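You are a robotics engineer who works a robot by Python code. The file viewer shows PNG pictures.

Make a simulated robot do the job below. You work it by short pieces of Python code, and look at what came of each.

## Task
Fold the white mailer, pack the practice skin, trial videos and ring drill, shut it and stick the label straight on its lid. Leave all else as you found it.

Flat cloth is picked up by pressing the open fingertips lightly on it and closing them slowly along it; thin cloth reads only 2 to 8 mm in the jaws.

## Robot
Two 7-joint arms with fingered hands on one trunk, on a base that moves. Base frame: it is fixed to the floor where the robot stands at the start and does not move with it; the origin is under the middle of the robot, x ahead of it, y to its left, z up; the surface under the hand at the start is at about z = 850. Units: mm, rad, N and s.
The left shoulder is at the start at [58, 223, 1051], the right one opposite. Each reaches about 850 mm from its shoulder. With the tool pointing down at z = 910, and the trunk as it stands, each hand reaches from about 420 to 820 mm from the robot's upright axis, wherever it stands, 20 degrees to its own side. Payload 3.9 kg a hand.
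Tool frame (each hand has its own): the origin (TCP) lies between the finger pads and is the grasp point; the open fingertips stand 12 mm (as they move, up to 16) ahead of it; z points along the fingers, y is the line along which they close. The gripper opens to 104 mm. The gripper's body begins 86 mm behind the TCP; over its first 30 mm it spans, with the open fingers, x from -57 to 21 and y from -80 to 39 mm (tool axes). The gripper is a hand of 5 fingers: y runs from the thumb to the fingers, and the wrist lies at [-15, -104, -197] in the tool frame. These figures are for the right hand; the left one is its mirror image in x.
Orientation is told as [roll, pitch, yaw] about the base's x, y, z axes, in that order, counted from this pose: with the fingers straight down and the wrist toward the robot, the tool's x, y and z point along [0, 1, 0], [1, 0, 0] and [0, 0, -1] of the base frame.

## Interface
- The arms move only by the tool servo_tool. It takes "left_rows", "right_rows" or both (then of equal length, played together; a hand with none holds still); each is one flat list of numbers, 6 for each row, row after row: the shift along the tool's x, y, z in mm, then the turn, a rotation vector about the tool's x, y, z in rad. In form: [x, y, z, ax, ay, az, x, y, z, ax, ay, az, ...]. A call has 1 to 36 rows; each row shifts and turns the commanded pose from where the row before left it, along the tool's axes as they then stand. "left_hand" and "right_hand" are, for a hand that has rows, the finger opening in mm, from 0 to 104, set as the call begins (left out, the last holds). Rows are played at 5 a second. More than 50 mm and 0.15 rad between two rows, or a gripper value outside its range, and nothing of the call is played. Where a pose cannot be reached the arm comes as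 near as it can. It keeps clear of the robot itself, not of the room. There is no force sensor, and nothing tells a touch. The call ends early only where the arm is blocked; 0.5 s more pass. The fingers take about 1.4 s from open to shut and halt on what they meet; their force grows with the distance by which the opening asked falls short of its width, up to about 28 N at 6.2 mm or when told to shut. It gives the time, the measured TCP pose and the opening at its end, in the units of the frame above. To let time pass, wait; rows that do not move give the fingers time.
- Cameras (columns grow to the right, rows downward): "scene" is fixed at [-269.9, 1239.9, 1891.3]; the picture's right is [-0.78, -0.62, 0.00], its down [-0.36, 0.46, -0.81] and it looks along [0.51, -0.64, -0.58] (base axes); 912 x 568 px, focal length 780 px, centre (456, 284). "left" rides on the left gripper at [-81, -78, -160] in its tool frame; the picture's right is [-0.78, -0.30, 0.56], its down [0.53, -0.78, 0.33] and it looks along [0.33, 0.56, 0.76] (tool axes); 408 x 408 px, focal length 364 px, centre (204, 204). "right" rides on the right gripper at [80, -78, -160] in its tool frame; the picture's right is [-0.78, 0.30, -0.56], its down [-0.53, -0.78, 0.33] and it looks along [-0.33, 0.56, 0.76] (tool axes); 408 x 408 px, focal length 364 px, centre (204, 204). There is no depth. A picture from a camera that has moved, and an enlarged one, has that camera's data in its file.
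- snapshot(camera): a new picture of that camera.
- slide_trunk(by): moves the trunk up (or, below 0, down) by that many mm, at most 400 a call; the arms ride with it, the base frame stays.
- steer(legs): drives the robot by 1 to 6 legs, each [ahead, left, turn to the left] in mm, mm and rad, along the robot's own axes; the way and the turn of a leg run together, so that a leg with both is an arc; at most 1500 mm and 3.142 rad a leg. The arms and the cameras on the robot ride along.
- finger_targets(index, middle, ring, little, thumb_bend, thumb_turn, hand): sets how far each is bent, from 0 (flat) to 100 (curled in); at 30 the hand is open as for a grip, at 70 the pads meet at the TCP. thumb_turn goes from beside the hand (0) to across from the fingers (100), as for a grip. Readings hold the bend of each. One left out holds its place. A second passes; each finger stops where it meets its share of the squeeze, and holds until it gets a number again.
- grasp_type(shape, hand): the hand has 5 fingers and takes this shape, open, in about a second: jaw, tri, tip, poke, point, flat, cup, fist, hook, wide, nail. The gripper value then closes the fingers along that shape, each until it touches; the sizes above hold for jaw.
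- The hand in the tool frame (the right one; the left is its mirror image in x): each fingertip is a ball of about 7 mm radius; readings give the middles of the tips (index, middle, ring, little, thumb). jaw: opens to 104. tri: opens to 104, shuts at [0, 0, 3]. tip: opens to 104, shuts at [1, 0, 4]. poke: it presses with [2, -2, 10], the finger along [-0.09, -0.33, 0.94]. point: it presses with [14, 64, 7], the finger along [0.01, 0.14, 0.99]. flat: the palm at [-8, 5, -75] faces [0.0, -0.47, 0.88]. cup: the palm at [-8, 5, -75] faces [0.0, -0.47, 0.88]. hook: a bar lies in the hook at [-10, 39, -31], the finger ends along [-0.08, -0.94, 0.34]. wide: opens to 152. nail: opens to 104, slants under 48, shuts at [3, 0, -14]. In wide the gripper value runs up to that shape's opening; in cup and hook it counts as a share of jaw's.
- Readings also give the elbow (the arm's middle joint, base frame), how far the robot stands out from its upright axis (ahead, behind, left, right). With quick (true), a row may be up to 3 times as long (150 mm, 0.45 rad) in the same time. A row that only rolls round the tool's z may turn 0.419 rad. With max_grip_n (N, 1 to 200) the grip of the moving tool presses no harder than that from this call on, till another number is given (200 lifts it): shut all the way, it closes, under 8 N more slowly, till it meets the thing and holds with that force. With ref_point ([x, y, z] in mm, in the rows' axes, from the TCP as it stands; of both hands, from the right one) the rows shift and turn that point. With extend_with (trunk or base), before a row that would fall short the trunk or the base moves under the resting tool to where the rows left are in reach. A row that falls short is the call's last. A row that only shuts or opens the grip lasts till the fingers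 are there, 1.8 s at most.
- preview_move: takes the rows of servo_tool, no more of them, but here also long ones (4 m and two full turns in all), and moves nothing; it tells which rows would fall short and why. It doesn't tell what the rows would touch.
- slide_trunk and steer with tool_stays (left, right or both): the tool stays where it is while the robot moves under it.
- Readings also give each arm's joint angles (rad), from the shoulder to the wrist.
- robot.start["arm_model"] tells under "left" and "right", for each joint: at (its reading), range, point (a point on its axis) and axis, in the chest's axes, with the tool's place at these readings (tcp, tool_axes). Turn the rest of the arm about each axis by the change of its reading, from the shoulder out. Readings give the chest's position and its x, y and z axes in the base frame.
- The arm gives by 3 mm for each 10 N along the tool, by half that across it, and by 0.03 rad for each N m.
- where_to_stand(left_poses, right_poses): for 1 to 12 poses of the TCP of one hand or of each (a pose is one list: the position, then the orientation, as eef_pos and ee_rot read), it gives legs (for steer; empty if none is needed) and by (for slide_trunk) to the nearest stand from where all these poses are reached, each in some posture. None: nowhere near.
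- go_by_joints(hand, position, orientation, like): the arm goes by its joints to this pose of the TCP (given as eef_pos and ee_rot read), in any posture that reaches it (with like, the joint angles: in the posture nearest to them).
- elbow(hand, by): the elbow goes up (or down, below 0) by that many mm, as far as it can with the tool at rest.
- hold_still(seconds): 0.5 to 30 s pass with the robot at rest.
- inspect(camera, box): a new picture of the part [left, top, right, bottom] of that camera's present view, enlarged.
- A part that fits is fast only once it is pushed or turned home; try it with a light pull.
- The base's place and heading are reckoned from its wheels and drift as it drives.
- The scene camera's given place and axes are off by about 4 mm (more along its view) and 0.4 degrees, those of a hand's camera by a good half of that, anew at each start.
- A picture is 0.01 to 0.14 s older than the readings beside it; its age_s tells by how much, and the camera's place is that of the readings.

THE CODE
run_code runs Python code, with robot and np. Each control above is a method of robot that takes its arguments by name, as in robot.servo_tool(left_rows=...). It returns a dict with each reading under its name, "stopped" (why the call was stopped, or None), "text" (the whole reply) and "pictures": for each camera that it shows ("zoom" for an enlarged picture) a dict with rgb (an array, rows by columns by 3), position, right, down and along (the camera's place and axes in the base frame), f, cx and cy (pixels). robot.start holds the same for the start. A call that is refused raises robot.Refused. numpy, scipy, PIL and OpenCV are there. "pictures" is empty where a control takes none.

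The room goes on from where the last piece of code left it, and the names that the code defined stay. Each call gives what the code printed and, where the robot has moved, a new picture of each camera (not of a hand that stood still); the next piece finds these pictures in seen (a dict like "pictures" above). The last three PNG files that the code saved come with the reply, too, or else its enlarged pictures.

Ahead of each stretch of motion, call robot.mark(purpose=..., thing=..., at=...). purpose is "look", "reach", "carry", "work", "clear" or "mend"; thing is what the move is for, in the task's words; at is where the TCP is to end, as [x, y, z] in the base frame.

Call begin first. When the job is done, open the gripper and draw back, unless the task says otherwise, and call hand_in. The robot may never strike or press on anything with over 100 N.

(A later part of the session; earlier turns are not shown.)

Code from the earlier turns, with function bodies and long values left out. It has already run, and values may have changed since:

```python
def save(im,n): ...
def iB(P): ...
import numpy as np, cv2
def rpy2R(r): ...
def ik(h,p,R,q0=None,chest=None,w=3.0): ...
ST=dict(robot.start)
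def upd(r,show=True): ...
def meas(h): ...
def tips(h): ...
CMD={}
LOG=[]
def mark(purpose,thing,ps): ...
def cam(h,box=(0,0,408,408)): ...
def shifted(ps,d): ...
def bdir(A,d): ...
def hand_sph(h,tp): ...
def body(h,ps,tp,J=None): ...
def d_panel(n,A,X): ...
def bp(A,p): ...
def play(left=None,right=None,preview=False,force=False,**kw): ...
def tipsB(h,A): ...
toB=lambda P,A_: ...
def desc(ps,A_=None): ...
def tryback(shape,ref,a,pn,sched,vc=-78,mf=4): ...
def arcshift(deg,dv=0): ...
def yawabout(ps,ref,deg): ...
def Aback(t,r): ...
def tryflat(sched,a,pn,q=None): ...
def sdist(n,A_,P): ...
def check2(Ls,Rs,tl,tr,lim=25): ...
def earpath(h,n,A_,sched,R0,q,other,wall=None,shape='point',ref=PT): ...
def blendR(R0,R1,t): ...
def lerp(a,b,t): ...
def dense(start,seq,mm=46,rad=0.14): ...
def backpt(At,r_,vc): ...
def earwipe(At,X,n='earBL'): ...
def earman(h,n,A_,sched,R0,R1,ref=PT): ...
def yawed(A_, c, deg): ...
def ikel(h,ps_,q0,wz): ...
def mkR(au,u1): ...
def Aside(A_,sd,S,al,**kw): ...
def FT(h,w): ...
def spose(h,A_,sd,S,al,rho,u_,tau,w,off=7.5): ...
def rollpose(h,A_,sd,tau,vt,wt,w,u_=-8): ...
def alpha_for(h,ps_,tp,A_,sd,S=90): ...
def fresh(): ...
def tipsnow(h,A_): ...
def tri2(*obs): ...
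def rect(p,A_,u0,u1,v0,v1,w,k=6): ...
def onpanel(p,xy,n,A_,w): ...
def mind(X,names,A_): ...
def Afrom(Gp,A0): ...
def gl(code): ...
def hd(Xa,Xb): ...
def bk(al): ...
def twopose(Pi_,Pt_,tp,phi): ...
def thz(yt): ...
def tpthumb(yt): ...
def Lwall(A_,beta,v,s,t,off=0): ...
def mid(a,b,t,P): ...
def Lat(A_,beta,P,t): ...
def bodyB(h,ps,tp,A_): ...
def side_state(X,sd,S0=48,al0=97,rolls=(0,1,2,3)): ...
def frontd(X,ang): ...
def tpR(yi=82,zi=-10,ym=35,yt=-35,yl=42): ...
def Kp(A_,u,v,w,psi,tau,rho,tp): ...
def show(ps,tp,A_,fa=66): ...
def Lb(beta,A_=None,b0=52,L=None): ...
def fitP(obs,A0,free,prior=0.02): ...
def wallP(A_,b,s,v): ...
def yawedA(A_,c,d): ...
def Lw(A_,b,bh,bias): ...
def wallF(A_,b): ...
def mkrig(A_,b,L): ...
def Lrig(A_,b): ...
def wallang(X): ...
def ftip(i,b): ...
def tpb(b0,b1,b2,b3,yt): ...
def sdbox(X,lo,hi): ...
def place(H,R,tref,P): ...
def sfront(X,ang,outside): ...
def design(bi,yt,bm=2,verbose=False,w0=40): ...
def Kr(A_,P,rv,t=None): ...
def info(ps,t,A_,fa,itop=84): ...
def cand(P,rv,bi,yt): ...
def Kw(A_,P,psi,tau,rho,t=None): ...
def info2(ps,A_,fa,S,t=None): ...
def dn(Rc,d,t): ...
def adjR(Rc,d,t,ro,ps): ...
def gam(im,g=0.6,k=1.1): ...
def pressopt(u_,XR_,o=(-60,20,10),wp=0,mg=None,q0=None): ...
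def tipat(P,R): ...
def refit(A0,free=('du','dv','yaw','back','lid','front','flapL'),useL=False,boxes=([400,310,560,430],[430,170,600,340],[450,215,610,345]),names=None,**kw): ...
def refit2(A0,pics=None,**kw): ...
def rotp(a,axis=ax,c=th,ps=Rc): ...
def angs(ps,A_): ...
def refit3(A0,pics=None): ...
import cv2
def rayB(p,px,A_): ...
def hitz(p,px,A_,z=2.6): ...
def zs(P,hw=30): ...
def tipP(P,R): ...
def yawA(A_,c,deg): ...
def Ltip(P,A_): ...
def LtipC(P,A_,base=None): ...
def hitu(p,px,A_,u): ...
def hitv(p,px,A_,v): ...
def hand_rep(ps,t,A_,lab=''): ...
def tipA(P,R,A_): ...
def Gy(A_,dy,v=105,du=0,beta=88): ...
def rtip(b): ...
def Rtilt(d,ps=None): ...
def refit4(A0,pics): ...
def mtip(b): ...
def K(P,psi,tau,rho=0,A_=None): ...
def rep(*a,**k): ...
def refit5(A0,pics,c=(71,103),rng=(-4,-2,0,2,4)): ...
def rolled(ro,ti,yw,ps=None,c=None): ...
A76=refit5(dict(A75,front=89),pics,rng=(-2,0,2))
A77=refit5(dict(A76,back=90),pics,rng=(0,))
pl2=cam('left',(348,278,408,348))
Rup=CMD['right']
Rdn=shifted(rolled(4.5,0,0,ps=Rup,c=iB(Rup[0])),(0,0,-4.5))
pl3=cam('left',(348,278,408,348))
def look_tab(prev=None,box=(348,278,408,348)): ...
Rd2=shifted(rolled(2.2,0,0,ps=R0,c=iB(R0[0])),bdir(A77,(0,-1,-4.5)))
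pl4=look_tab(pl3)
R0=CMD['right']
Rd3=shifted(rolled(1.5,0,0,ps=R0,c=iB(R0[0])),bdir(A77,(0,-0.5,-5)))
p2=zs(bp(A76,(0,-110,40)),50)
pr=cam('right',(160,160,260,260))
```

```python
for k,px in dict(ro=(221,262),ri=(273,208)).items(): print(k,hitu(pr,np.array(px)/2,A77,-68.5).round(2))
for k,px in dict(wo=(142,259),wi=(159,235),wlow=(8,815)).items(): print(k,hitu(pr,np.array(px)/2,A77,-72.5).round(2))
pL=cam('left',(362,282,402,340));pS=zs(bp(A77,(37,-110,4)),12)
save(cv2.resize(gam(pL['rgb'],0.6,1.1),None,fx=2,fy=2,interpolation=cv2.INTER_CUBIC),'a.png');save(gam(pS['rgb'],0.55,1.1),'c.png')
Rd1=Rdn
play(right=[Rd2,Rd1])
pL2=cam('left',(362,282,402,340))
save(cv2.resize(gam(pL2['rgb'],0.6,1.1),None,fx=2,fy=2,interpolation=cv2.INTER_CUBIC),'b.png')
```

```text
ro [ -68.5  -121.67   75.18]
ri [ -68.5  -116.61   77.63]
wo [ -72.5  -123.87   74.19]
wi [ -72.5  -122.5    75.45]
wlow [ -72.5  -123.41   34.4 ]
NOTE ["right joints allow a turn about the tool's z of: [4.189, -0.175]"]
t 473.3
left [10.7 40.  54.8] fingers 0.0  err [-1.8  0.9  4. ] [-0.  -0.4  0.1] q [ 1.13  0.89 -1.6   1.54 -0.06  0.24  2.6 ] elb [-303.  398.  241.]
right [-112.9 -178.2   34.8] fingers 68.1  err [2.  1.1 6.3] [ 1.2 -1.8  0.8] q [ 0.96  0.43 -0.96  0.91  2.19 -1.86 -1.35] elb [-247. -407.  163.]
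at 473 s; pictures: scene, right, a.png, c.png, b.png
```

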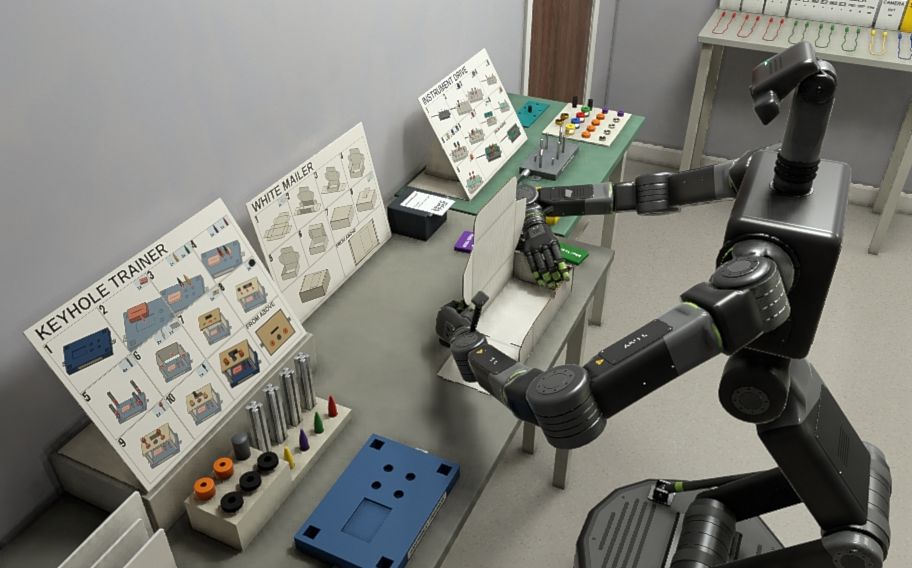

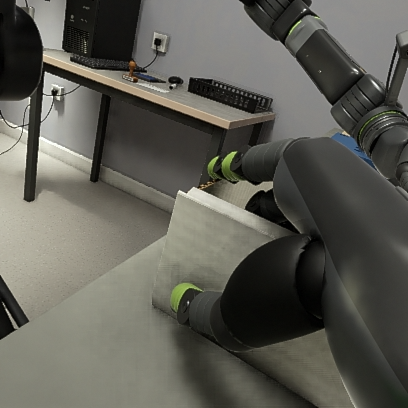

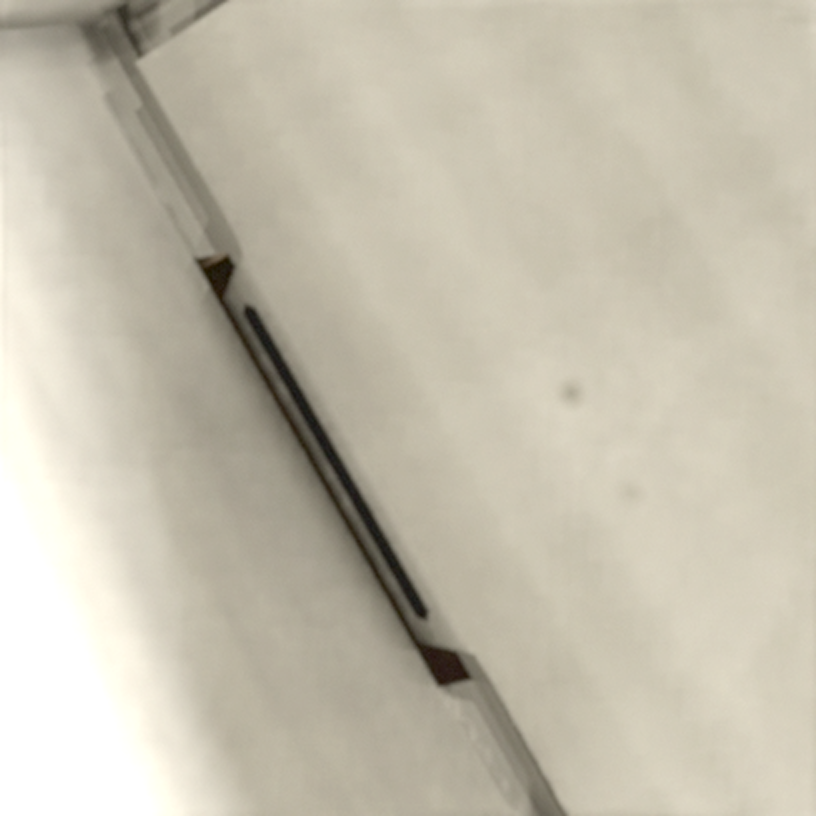

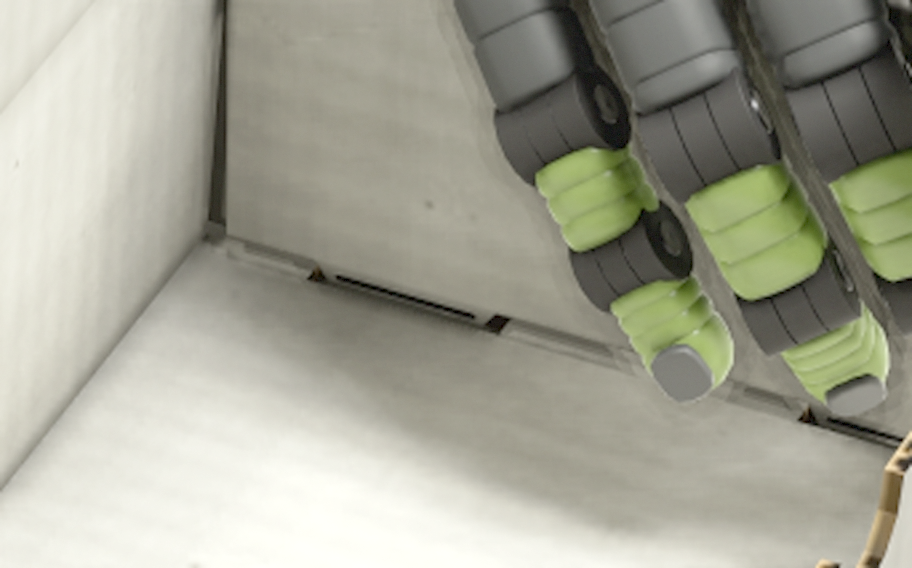

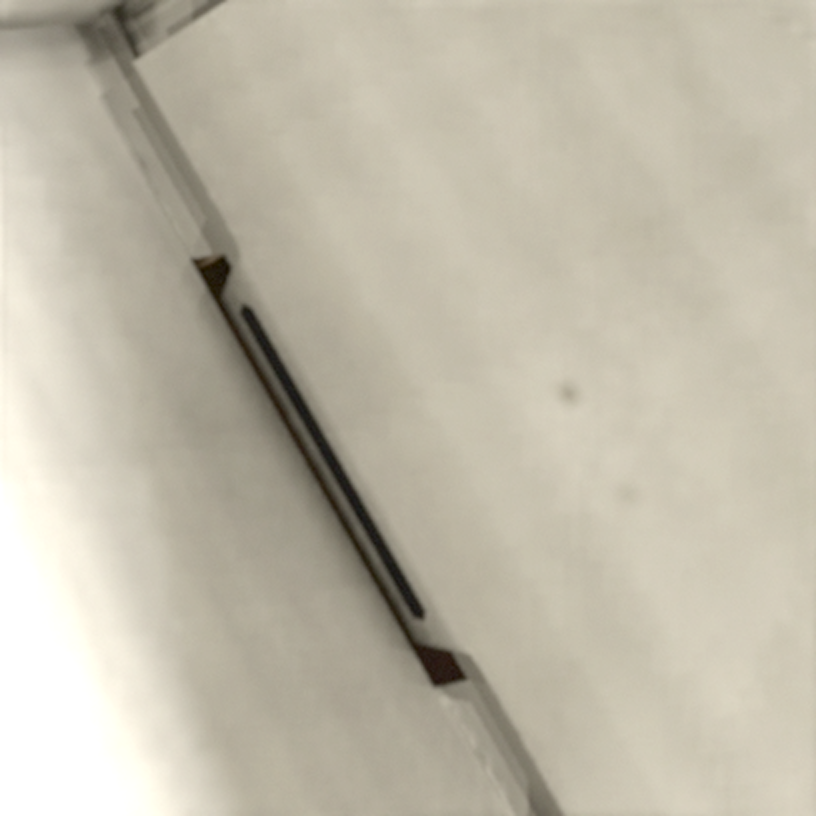

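```python
R0=CMD['right']
Rup2=shifted(rolled(-1.5,0,0,ps=Rup,c=iB(Rup[0])),(0,0,1))
mark('work','white mailer',Rup2)
play(right=[lerp(R0,Rup2,0.5),Rup2])
pa=cam('left',(348,278,408,348))
r=robot.finger_targets(hand='right',middle=67);upd(r,False)
print(ST['right_fingertips'],ST['right_bend'],tipsB('right',A77))
p2=zs(bp(A76,(0,-110,40)),50);save(gam(p2['rgb']),'c.png')
pl6=look_tab(pa)
pr=cam('right',(160,160,260,260));save(cv2.resize(gam(pr['rgb'],0.8,1),None,fx=2,fy=2,interpolation=cv2.INTER_CUBIC),'b.png')
```

```text
NOTE ["right joints allow a turn about the tool's z of: [4.538, -0.349]"]
t 474.2
left [12.3 38.6 54.1] fingers 0.0  err [-0.3 -0.4  3.3] [ 0.  -0.2  0.2] q [ 1.13  0.89 -1.6   1.54 -0.06  0.24  2.6 ] elb [-303.  398.  241.]
right [-113.4 -178.6   35.2] fingers 62.1  err [1.5 0.7 1.2] [0.6 0.2 0.7] q [ 0.95  0.47 -0.95  1.01  2.16 -1.81 -1.35] elb [-251. -419.  168.]
[[8.3, 68.4, -1.2], [-10.0, 14.9, 4.3], [-27.6, 11.0, 0.7], [-45.7, 20.2, -9.3], [-2.8, -12.1, 2.5]] [23.0, 64.0, 68.0, 59.0, 66.0, 100.0] [[-80, -64, 74], [-53, -96, 36], [-36, -92, 31], [-19, -79, 37], [-50, -123, 26]]
at 475 s; pictures: scene, right, c.png, a.png, b.png
```

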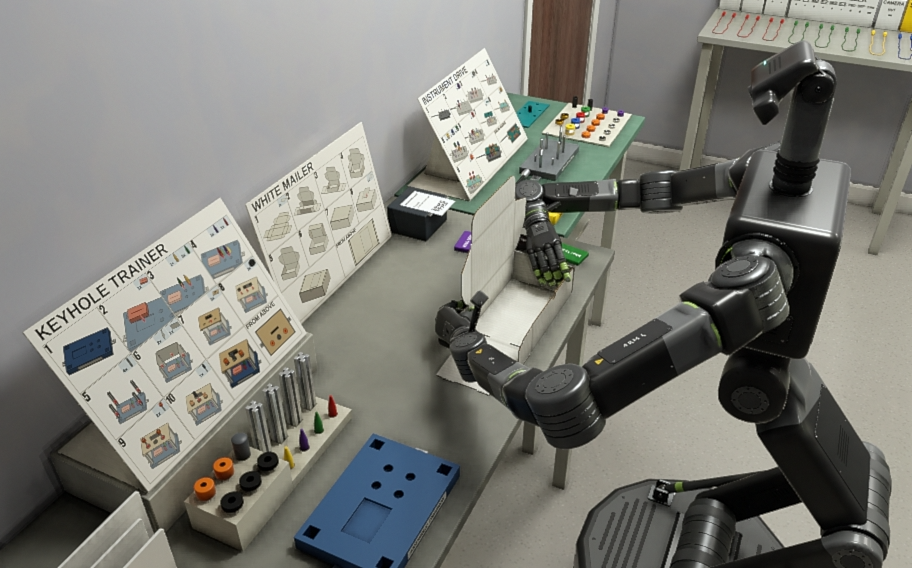

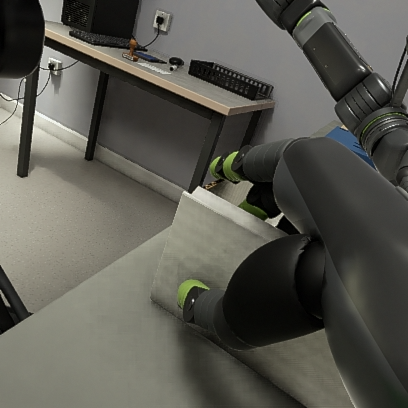

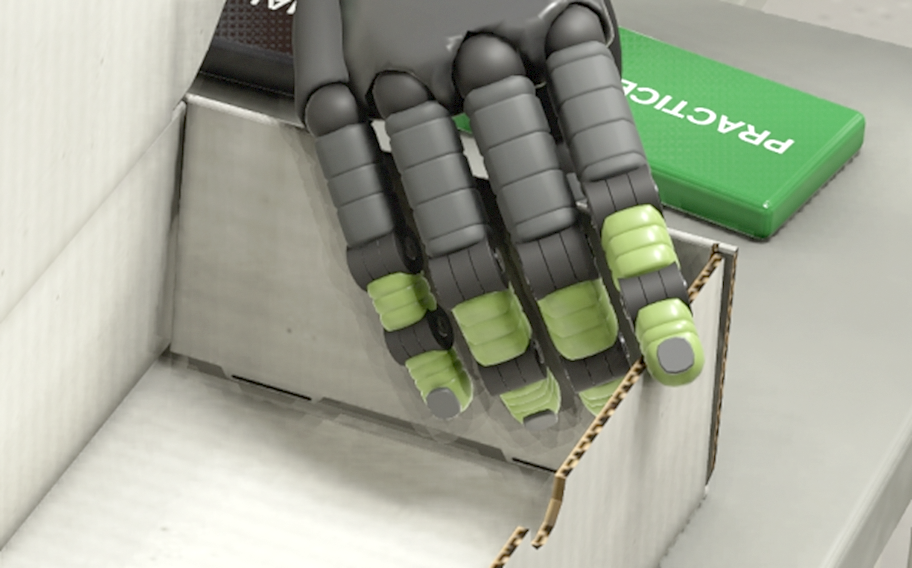

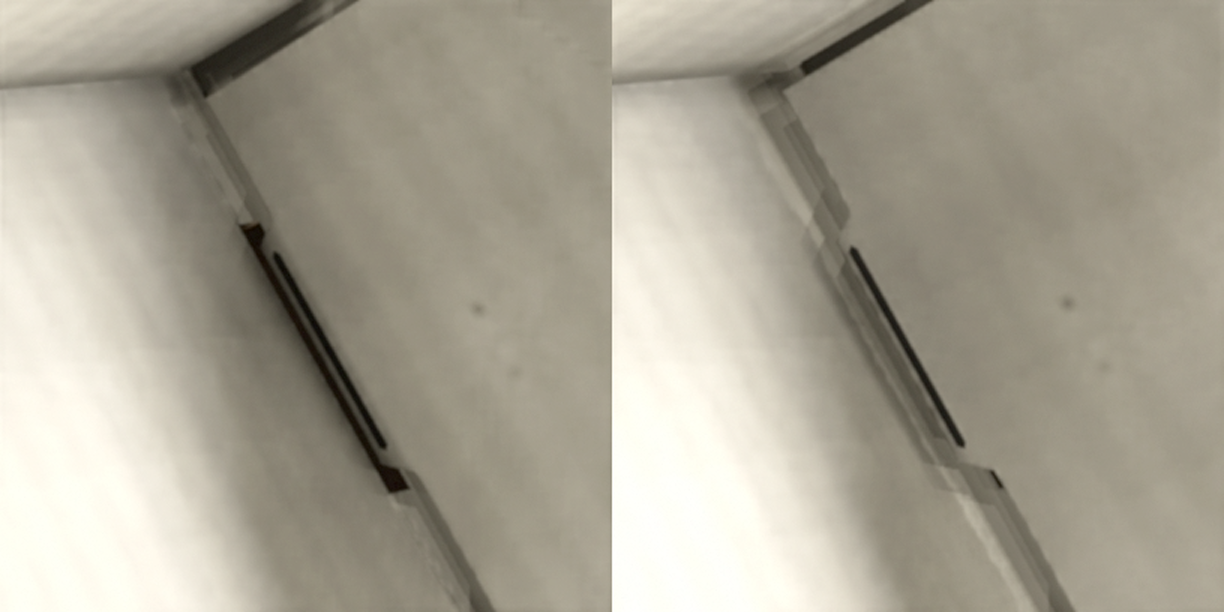

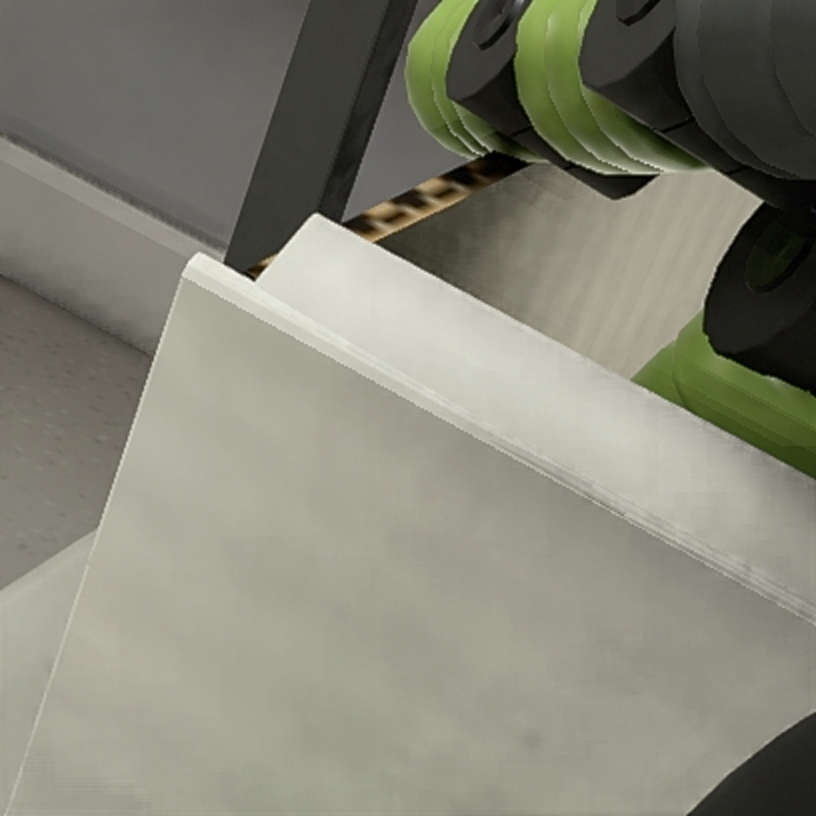

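```python
pr=cam('right',(170,172,230,232));im=cv2.resize(gam(pr['rgb'],0.7,1),None,fx=2,fy=2,interpolation=cv2.INTER_CUBIC);save(im,'b.png')
pE=zs(bp(A77,(-71.5,115,72)),20);save(gam(pE['rgb'],0.7,1),'a.png')
pF=zs(bp(A77,(-69,-112,73)),12);save(gam(pF['rgb'],0.6,1),'c.png')
print(type(LOG),len(LOG),str(LOG[-1])[:300])
```

```text
<class 'list'> 162 t: 474.2
left_eef_pos: [495.1, 213.9, 904.1]
left_ee_rot: [-1.186, 0.032, 0.153]
left_width: 0.0
left_shape: fingers
left_bend: [65.0, 64.0, 62.0, 62.0, 74.0, 100.0]
left_fingertips: [[-11.1, 12.0, 4.1], [9.4, 13.8, 5.3], [27.8, 17.5, 1.4], [43.0, 19.7, -11.5], [-2.9, 2.0, -0.1]]
left_joint angles:
at 475 s; pictures: b.png, a.png, c.png
```

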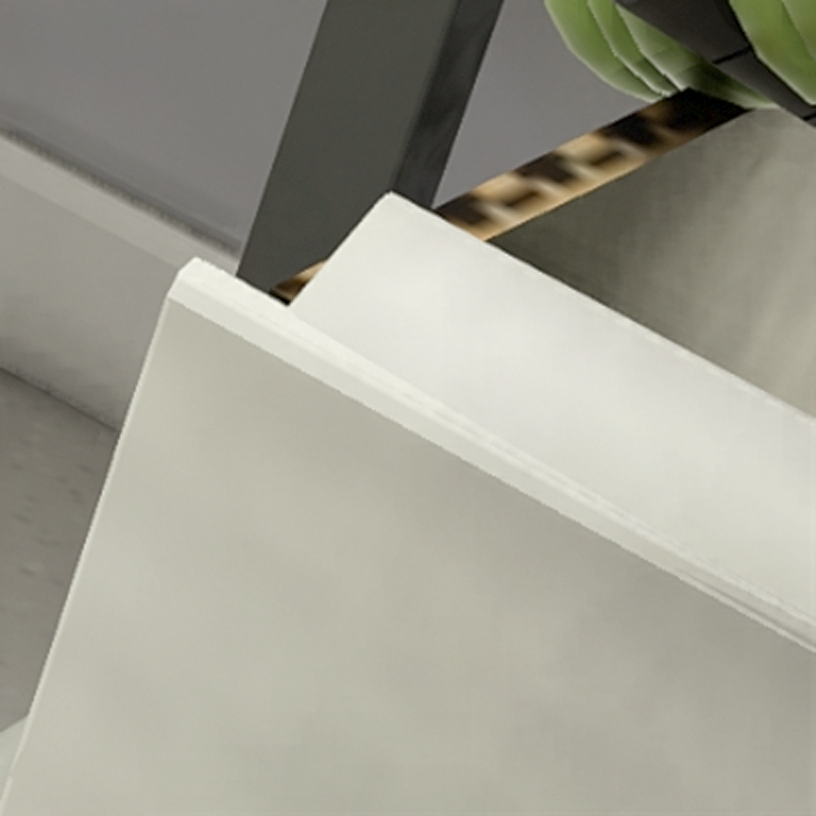

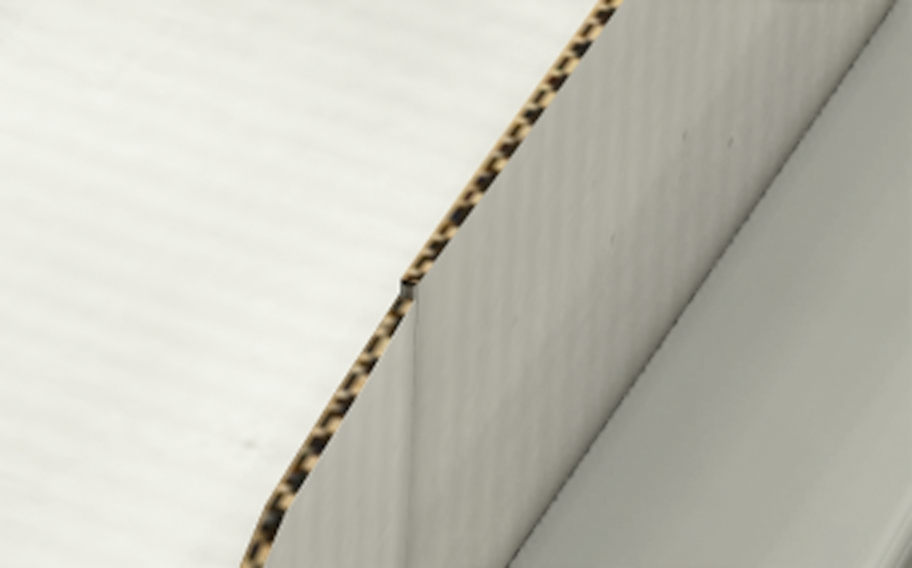

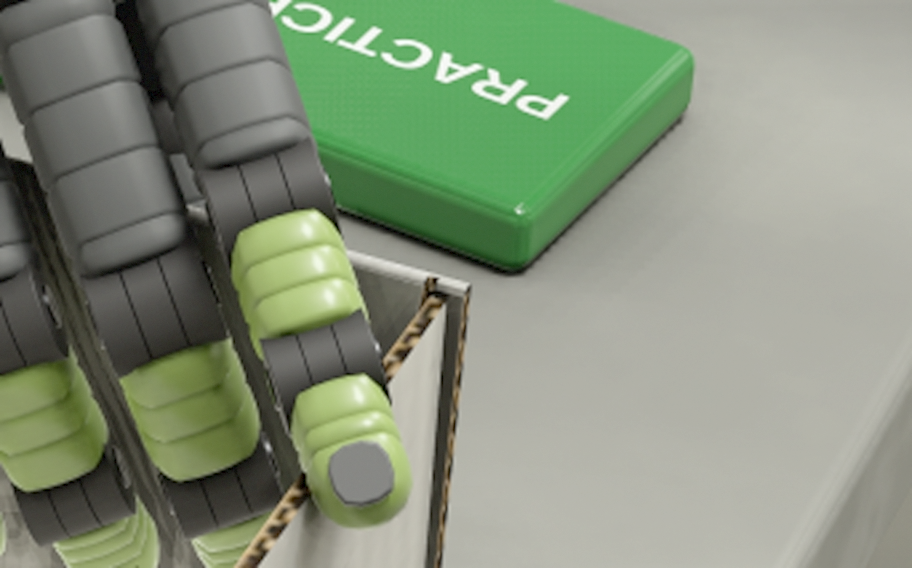

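```python
for k,px,u_ in (('wall outer-top',(168,294),-72.5),('wall inner-top',(194,258),-72.5),('ridge vis',(289,303),-68.5),('ridge end',(388,193),-68.5),('front o1',(272,290),-72.4),('front o2',(432,210),-72.4),('front o3',(685,90),-72.4),('front i2',(485,241),-70.6),('front i3',(750,108),-70.6)):
    print(k,hitu(pr,np.array(px)/2,A77,u_).round(2))
print('ear step',(hitu(pE,(416,284),A77,-72.4)-hitu(pE,(414,299),A77,-72.4)).round(2))
import re,ast
def parse(s):
    d={}
    for l in s.split('\n'):
        if ': ' in l:
            k,v=l.split(': ',1)
            try: d[k]=ast.literal_eval(v)
            except Exception: d[k]=v
    return d
PS=[parse(s) for s in LOG[-14:]]
Hs=hand_sph('right',np.array(ST['right_fingertips'],float))
pts={'littleMCP':(-44,11,-79),'ringMCP':(-28,19,-75),'palm1':(-44,-4,-88),'palm2':(-40,-20,-96),'TCP':(0,0,0)}
for d in PS:
    p=np.array(d['right_eef_pos'],float);R=rpy2R(d['right_ee_rot'])
    print(d['t'],{k:toB(iB(p+R@np.array(v,float)),A77).round(1).tolist() for k,v in pts.items()})
save(np.zeros((8,8,3),np.uint8),'z.png')
```

```text
wall outer-top [ -72.5  -126.83   77.78]
wall inner-top [ -72.5  -125.68   78.9 ]
ridge vis [ -68.5  -125.93   79.25]
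ridge end [ -68.5  -120.59   82.19]
front o1 [ -72.4  -118.41   75.65]
front o2 [ -72.4  -105.95   75.72]
front o3 [-72.4  -82.63  75.47]
front i2 [ -70.6  -104.19   74.81]
front i3 [-70.6  -78.99  74.63]
ear step [ 0.   -0.33  2.13]
454.9 {'littleMCP': [-18.8, -77.2, 116.0], 'ringMCP': [-36.8, -78.0, 112.8], 'palm1': [-10.8, -90.8, 123.6], 'palm2': [-5.9, -107.2, 130.1], 'TCP': [-55.3, -102.5, 36.5]}
458.8 {'littleMCP': [-20.8, -87.6, 115.4], 'ringMCP': [-38.8, -88.4, 112.1], 'palm1': [-12.9, -101.3, 123.0], 'palm2': [-8.1, -117.8, 129.5], 'TCP': [-56.9, -112.6, 35.6]}
462.8 {'littleMCP': [15.9, -106.2, 95.3], 'ringMCP': [-1.5, -106.4, 101.1], 'palm1': [25.1, -121.1, 95.6], 'palm2': [30.9, -138.5, 95.8], 'TCP': [-55.9, -114.9, 39.9]}
463.9 {'littleMCP': [15.7, -105.5, 91.1], 'ringMCP': [-1.8, -105.8, 96.8], 'palm1': [24.9, -120.4, 91.2], 'palm2': [30.7, -137.8, 91.2], 'TCP': [-56.0, -113.6, 35.5]}
465.0 {'littleMCP': [21.8, -107.2, 81.5], 'ringMCP': [5.0, -107.7, 88.9], 'palm1': [31.0, -122.0, 80.4], 'palm2': [36.9, -139.3, 79.6], 'TCP': [-55.0, -114.8, 33.1]}
465.7 {'littleMCP': [22.2, -107.5, 80.9], 'ringMCP': [5.4, -108.0, 88.2], 'palm1': [31.4, -122.3, 79.8], 'palm2': [37.3, -139.6, 78.9], 'TCP': [-54.5, -115.0, 32.2]}
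466.8 {'littleMCP': [23.6, -107.8, 79.7], 'ringMCP': [7.0, -108.4, 87.6], 'palm1': [32.8, -122.6, 78.2], 'palm2': [38.7, -139.9, 77.1], 'TCP': [-54.6, -115.1, 33.5]}
467.6 {'littleMCP': [23.6, -109.5, 79.1], 'ringMCP': [7.1, -110.1, 87.0], 'palm1': [32.9, -124.3, 77.6], 'palm2': [38.7, -141.7, 76.5], 'TCP': [-54.6, -116.7, 33.0]}
468.4 {'littleMCP': [21.0, -108.3, 83.2], 'ringMCP': [4.1, -108.7, 90.2], 'palm1': [30.2, -123.1, 82.2], 'palm2': [36.0, -140.5, 81.5], 'TCP': [-54.9, -115.4, 33.3]}
470.7 {'littleMCP': [23.5, -106.9, 81.9], 'ringMCP': [7.1, -107.3, 89.9], 'palm1': [32.6, -121.8, 80.3], 'palm2': [38.3, -139.1, 79.2], 'TCP': [-55.1, -113.5, 36.4]}
471.7 {'littleMCP': [24.6, -107.0, 78.8], 'ringMCP': [8.1, -107.6, 86.8], 'palm1': [33.8, -121.7, 77.1], 'palm2': [39.7, -139.1, 75.8], 'TCP': [-54.0, -114.0, 33.2]}
472.4 {'littleMCP': [25.2, -106.8, 78.4], 'ringMCP': [8.7, -107.6, 86.5], 'palm1': [34.5, -121.6, 76.7], 'palm2': [40.4, -138.9, 75.3], 'TCP': [-53.4, -113.9, 33.0]}
473.3 {'littleMCP': [24.6, -106.6, 80.8], 'ringMCP': [8.1, -107.1, 88.8], 'palm1': [33.7, -121.4, 79.3], 'palm2': [39.5, -138.7, 78.1], 'TCP': [-53.7, -113.3, 34.8]}
474.2 {'littleMCP': [20.7, -106.7, 86.5], 'ringMCP': [3.7, -107.1, 93.2], 'palm1': [29.9, -121.6, 85.7], 'palm2': [35.7, -139.0, 85.1], 'TCP': [-54.2, -113.7, 35.2]}
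at 475 s; pictures: z.png
```

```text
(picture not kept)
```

```python
tR=np.array(ST['right_fingertips'],float);Rm=meas('right')
At=dict(A77,ridgeR=63,innerR=117,flapR=0);vax=bdir(At,(0,1,0));uax=bdir(At,(1,0,0))
t0=tR.copy();t0[1]=[-11,4.5,2];t0[4]=[0.5,-12.5,3.5]
cW=iB(Rm[0]+Rm[1]@((t0[1]+t0[4])/2))
E=np.c_[np.linspace(-68,68,137),np.full(137,-113),np.full(137,75.5)]
def show(ps,t,lab):
    X=bodyB('right',ps,t,At);g=X[:,4];Xw=body('right',ps,t)
    D=np.linalg.norm(X[:,None,:3]-E[None],axis=2).min(1)-X[:,3]
    f=lambda v:toB(iB(ps[0]+ps[1]@np.array(v,float)),At).round(1).tolist()
    q,e,J=ik('right',ps[0],ps[1])
    print(lab,'MCP',f((-44,11,-79)),'meta',f((-41,-10,-100)),'clr',[round(float(D[g==k].min()),1) for k in range(4)],'flap',int(d_panel('flapR',At,Xw).min()),'q6',q[5].round(2),'mid',f(t[1]),'th',f(t[4]),'idx',f(t[0]),wallang(X))
t=t0.copy();t[2]=rtip(56)*0+ftip(2,40);t[3]=ftip(3,25);t[0]=ftip(0,22)
for yw,ti,ro in ((0,0,3),(5,0,3),(7,-3,3),(9,-6,3),(11,-9,2),(3,3,3)):
    show(rolled(ro,ti,yw,ps=Rm,c=cW),t,f'y{yw} t{ti} r{ro}')
save(np.zeros((8,8,3),np.uint8),'z.png')
```

```text
y0 t0 r3 MCP [23.2, -107.8, 83.0] meta [38.5, -132.7, 89.0] clr [18.4, 6.8, 7.0, 0.2] flap 7 q6 -1.77 mid [-48.2, -105.1, 32.1] th [-53.6, -124.2, 26.7] idx [-76.4, -63.0, 76.2] 92.5
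y5 t0 r3 MCP [23.5, -114.0, 83.0] meta [36.6, -140.2, 89.1] clr [18.2, 5.1, 5.8, -1.5] flap 16 q6 -1.7 mid [-47.4, -105.4, 32.1] th [-54.4, -124.0, 26.8] idx [-71.8, -60.8, 76.0] 96.0
y7 t-3 r3 MCP [23.5, -113.5, 83.1] meta [35.7, -139.7, 90.6] clr [18.4, 6.2, 6.1, -1.4] flap 15 q6 -1.66 mid [-47.1, -105.4, 31.6] th [-54.7, -124.0, 27.3] idx [-70.1, -57.7, 73.0] 99.0
y9 t-6 r3 MCP [23.4, -113.0, 83.2] meta [34.8, -139.1, 92.1] clr [18.6, 7.4, 6.3, -1.3] flap 15 q6 -1.62 mid [-46.8, -105.4, 31.1] th [-55.0, -124.0, 27.7] idx [-68.3, -54.9, 69.8] None
y11 t-9 r2 MCP [22.2, -112.4, 84.7] meta [32.6, -138.4, 95.3] clr [19.4, 8.8, 7.6, 0.1] flap 15 q6 -1.57 mid [-46.5, -105.5, 30.7] th [-55.3, -123.9, 28.2] idx [-67.2, -52.2, 66.1] None
y3 t3 r3 MCP [23.4, -114.6, 83.1] meta [37.4, -140.5, 87.8] clr [18.2, 4.2, 5.8, -1.4] flap 17 q6 -1.75 mid [-47.7, -105.5, 32.6] th [-54.1, -123.9, 26.3] idx [-73.5, -64.1, 78.8] 75.5
at 475 s; pictures: z.png
```

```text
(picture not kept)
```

```python
mark('work','white mailer',CMD['right'])
r=robot.finger_targets(hand='right',index=20,middle=72,ring=42,little=28);upd(r,False)
print(ST['right_fingertips'],ST['right_bend'])
pa=cam('left',(348,278,408,348))
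R0=CMD['right'];Tw=tips('right');cW=(Tw[1]+Tw[4])/2
Ry=rolled(0.5,0,5,ps=R0,c=cW)
def pressR(ps,F,ro0=3.3): return shifted(rolled(ro0+0.134*F,0,0,ps=ps,c=iB(ps[0])),(0,0,-0.22*F))
play(right=[lerp(R0,Ry,0.6),Ry,pressR(Ry,0),pressR(Ry,10),pressR(Ry,20),pressR(Ry,20)])
print(ST['right_fingertips'],ST['right_bend'])
m=meas('right');print('MCP',toB(iB(m[0]+m[1]@np.array([-44,11,-79.])),A77).round(1))
p2=zs(bp(A76,(0,-110,40)),50);save(gam(p2['rgb']),'c.png')
pl7=look_tab(pa)
pr=cam('right',(150,160,250,260));save(cv2.resize(gam(pr['rgb'],0.8,1),None,fx=2,fy=2,interpolation=cv2.INTER_CUBIC),'b.png')
```

```text
[[9.4, 72.4, -3.4], [-11.5, 11.3, 2.9], [-26.2, 30.2, 1.8], [-42.1, 44.4, -12.6], [-2.1, -11.7, 2.4]] [19.0, 67.0, 52.0, 44.0, 67.0, 100.0]
NOTE ["right joints allow a turn about the tool's z of: [4.189, -0.349]"]
t 478.1
left [11.2 40.1 54.2] fingers 0.0  err [-1.4  1.   3.4] [-0.  -0.3  0.2] q [ 1.13  0.89 -1.6   1.54 -0.06  0.24  2.6 ] elb [-302.  404.  236.]
right [-113.6 -178.    34.2] fingers 71.9  err [1.7 0.7 4.5] [ 0.6 -2.1  0.4] q [ 0.93  0.49 -0.96  1.01  2.22 -1.75 -1.29] elb [-261. -428.  163.]
[[8.7, 72.2, -4.9], [-12.0, 8.6, 3.9], [-26.9, 43.3, 0.6], [-43.7, 56.6, -17.3], [-5.8, -12.5, 1.3]] [21.0, 69.0, 42.0, 32.0, 64.0, 100.0]
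MCP [  24.4 -113.    79.8]
at 478 s; pictures: scene, right, c.png, a.png, b.png
```

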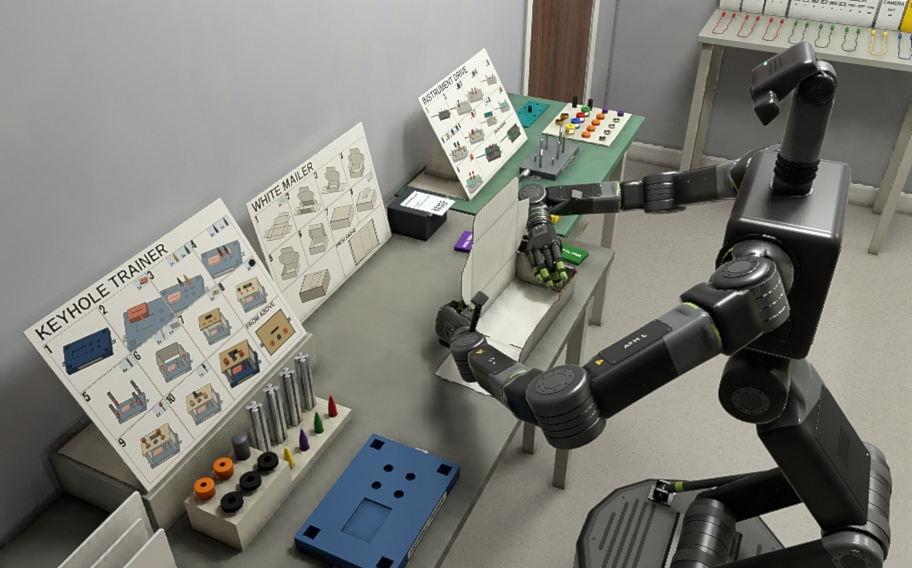

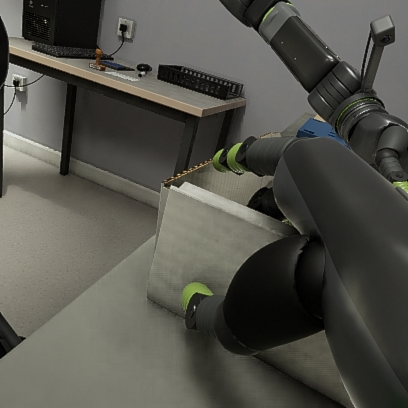

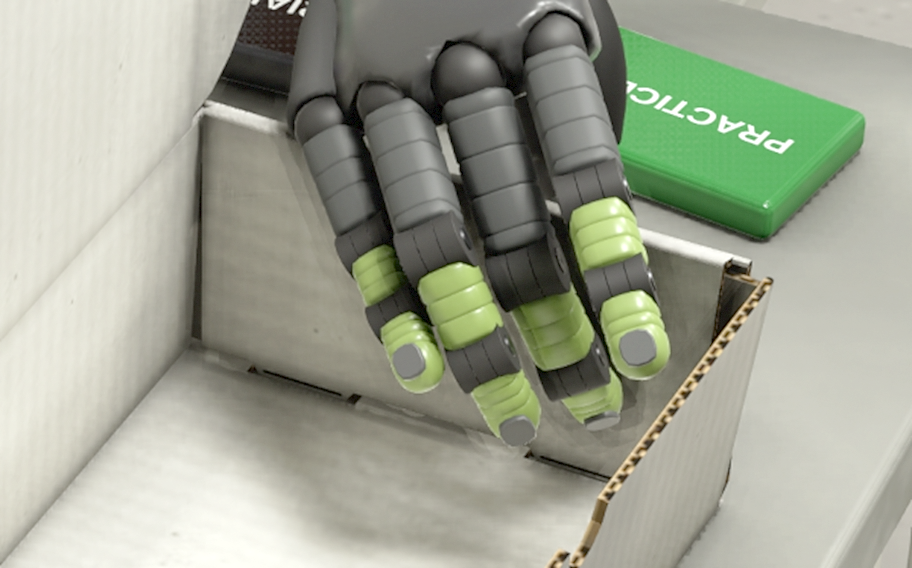

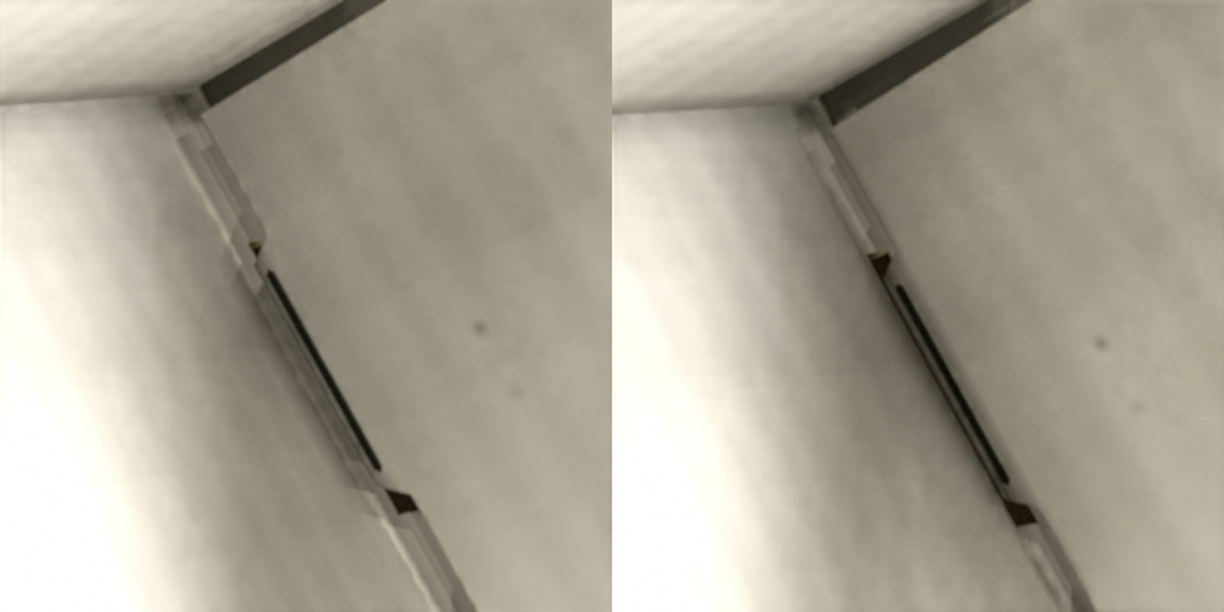

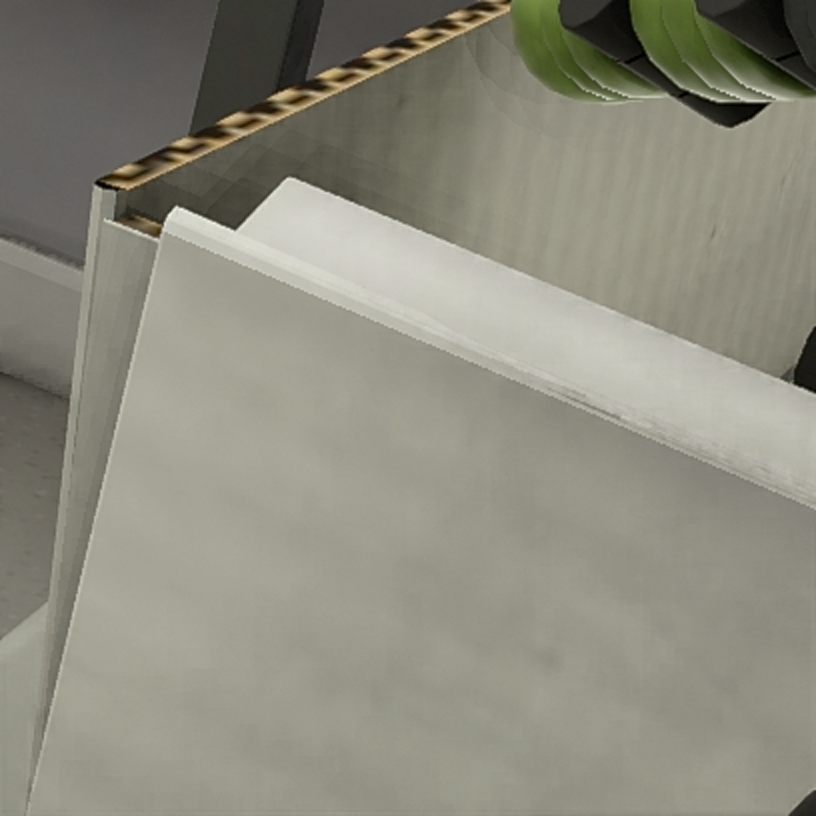

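```python
mark('work','white mailer',pressR(Ry,45))
play(right=[pressR(Ry,32),pressR(Ry,45),pressR(Ry,45)])
print(ST['right_fingertips'],ST['right_bend'])
m=meas('right');print('MCP',toB(iB(m[0]+m[1]@np.array([-44,11,-79.])),A77).round(1))
p2=zs(bp(A76,(0,-110,40)),50);save(gam(p2['rgb']),'c.png')
pl8=look_tab(pl7)
pr=cam('right',(150,160,250,260));save(cv2.resize(gam(pr['rgb'],0.8,1),None,fx=2,fy=2,interpolation=cv2.INTER_CUBIC),'b.png')
```

```text
NOTE ["right joints allow a turn about the tool's z of: [4.014, -0.349]"]
t 478.9
left [ 9.9 39.2 53.9] fingers 0.0  err [-2.6  0.2  3.1] [ 0.1 -0.5  0.2] q [ 1.13  0.88 -1.6   1.53 -0.06  0.24  2.6 ] elb [-302.  404.  236.]
right [-113.1 -178.2   34.3] fingers 69.5  err [ 2.2  0.6 10.1] [ 1.1 -4.7  0.5] q [ 0.93  0.48 -0.96  0.98  2.23 -1.77 -1.3 ] elb [-253. -422.  162.]
[[8.7, 72.2, -4.9], [-12.0, 8.6, 3.9], [-26.9, 43.3, 0.6], [-43.7, 56.6, -17.3], [-3.4, -10.6, 0.7]] [21.0, 69.0, 42.0, 31.0, 65.0, 100.0]
MCP [  25.5 -113.3   78.8]
at 479 s; pictures: scene, c.png, a.png, b.png
```

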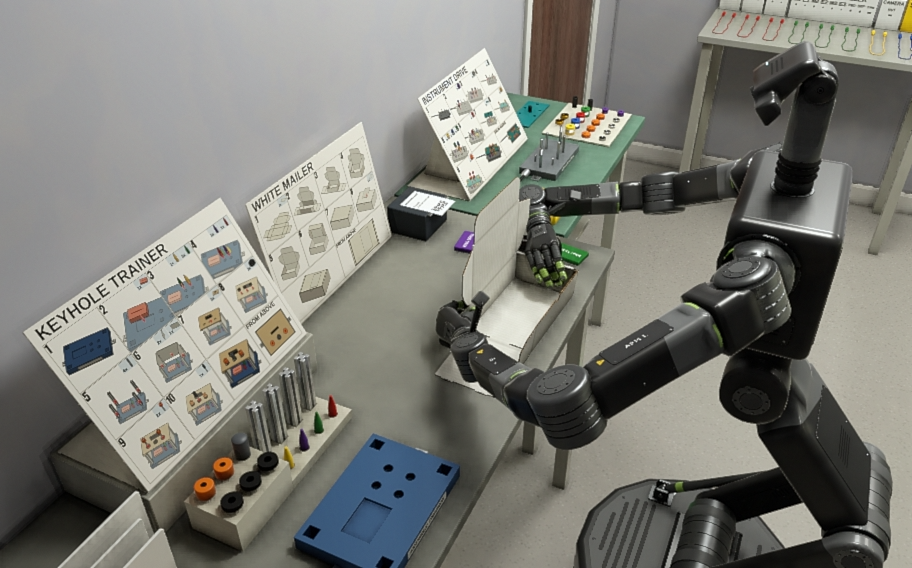

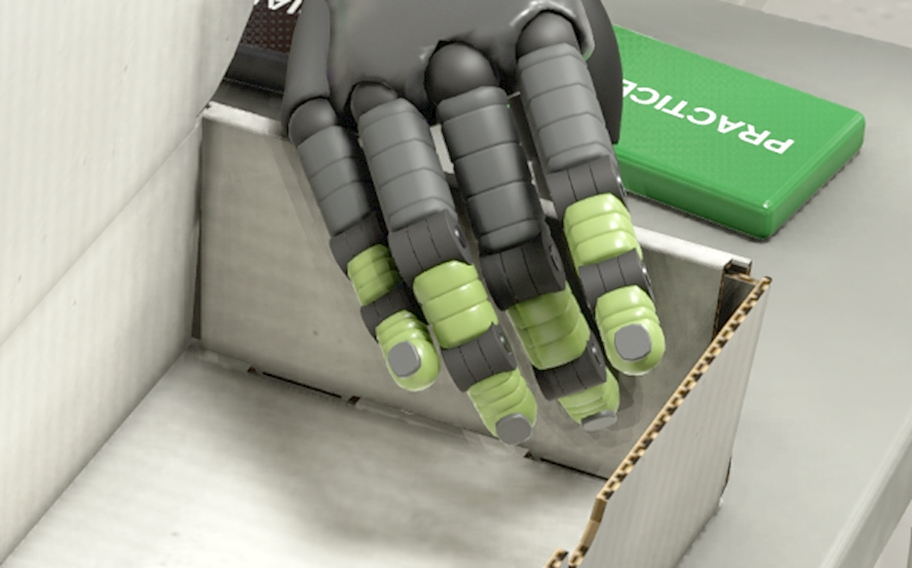

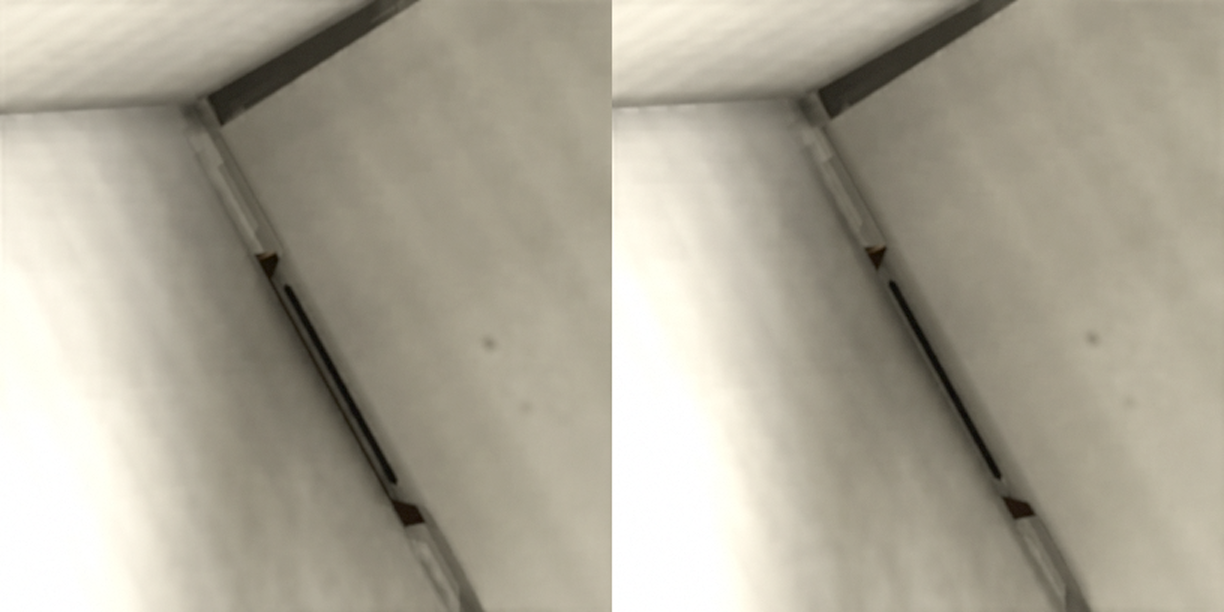

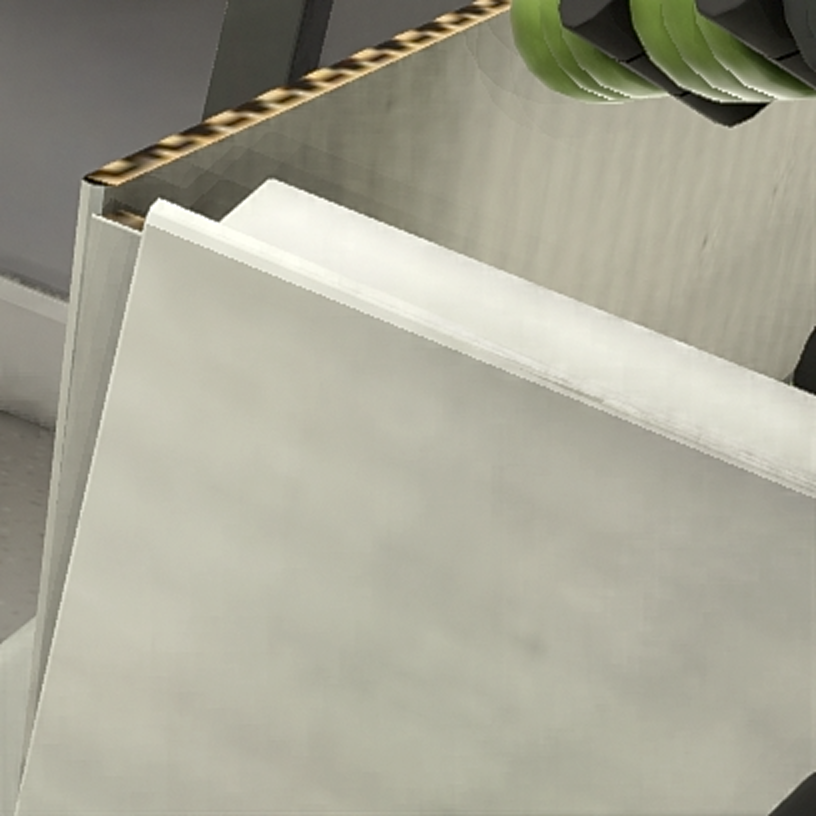

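```python
mark('work','white mailer',pressR(Ry,62))
play(right=[pressR(Ry,54),pressR(Ry,62),pressR(Ry,62)])
print(ST['right_fingertips'],ST['right_bend'])
m=meas('right');print('MCP',toB(iB(m[0]+m[1]@np.array([-44,11,-79.])),A77).round(1))
p2=zs(bp(A76,(0,-110,40)),50);save(gam(p2['rgb']),'c.png')
pl9=look_tab(pl8)
pr=cam('right',(150,160,250,260));save(cv2.resize(gam(pr['rgb'],0.8,1),None,fx=2,fy=2,interpolation=cv2.INTER_CUBIC),'b.png')
```

```text
NOTE ["right joints allow a turn about the tool's z of: [3.84, -0.175]"]
t 480.0
left [ 8.7 39.5 54.3] fingers 0.0  err [-3.9  0.5  3.5] [ 0.1 -0.4  0.2] q [ 1.13  0.88 -1.6   1.53 -0.06  0.24  2.6 ] elb [-302.  404.  236.]
right [-111.1 -177.    32.9] fingers 65.8  err [ 4.2  1.8 12.5] [ 1.5 -6.6  0.2] q [ 0.94  0.46 -0.96  0.95  2.23 -1.78 -1.31] elb [-255. -419.  165.]
[[9.2, 70.3, -3.0], [-12.0, 8.6, 3.9], [-26.9, 43.3, 0.6], [-42.9, 55.7, -18.1], [2.7, -9.2, 2.7]] [21.0, 70.0, 42.0, 31.0, 69.0, 100.0]
MCP [  27.8 -112.8   76.9]
at 480 s; pictures: scene, right, c.png, a.png, b.png
```

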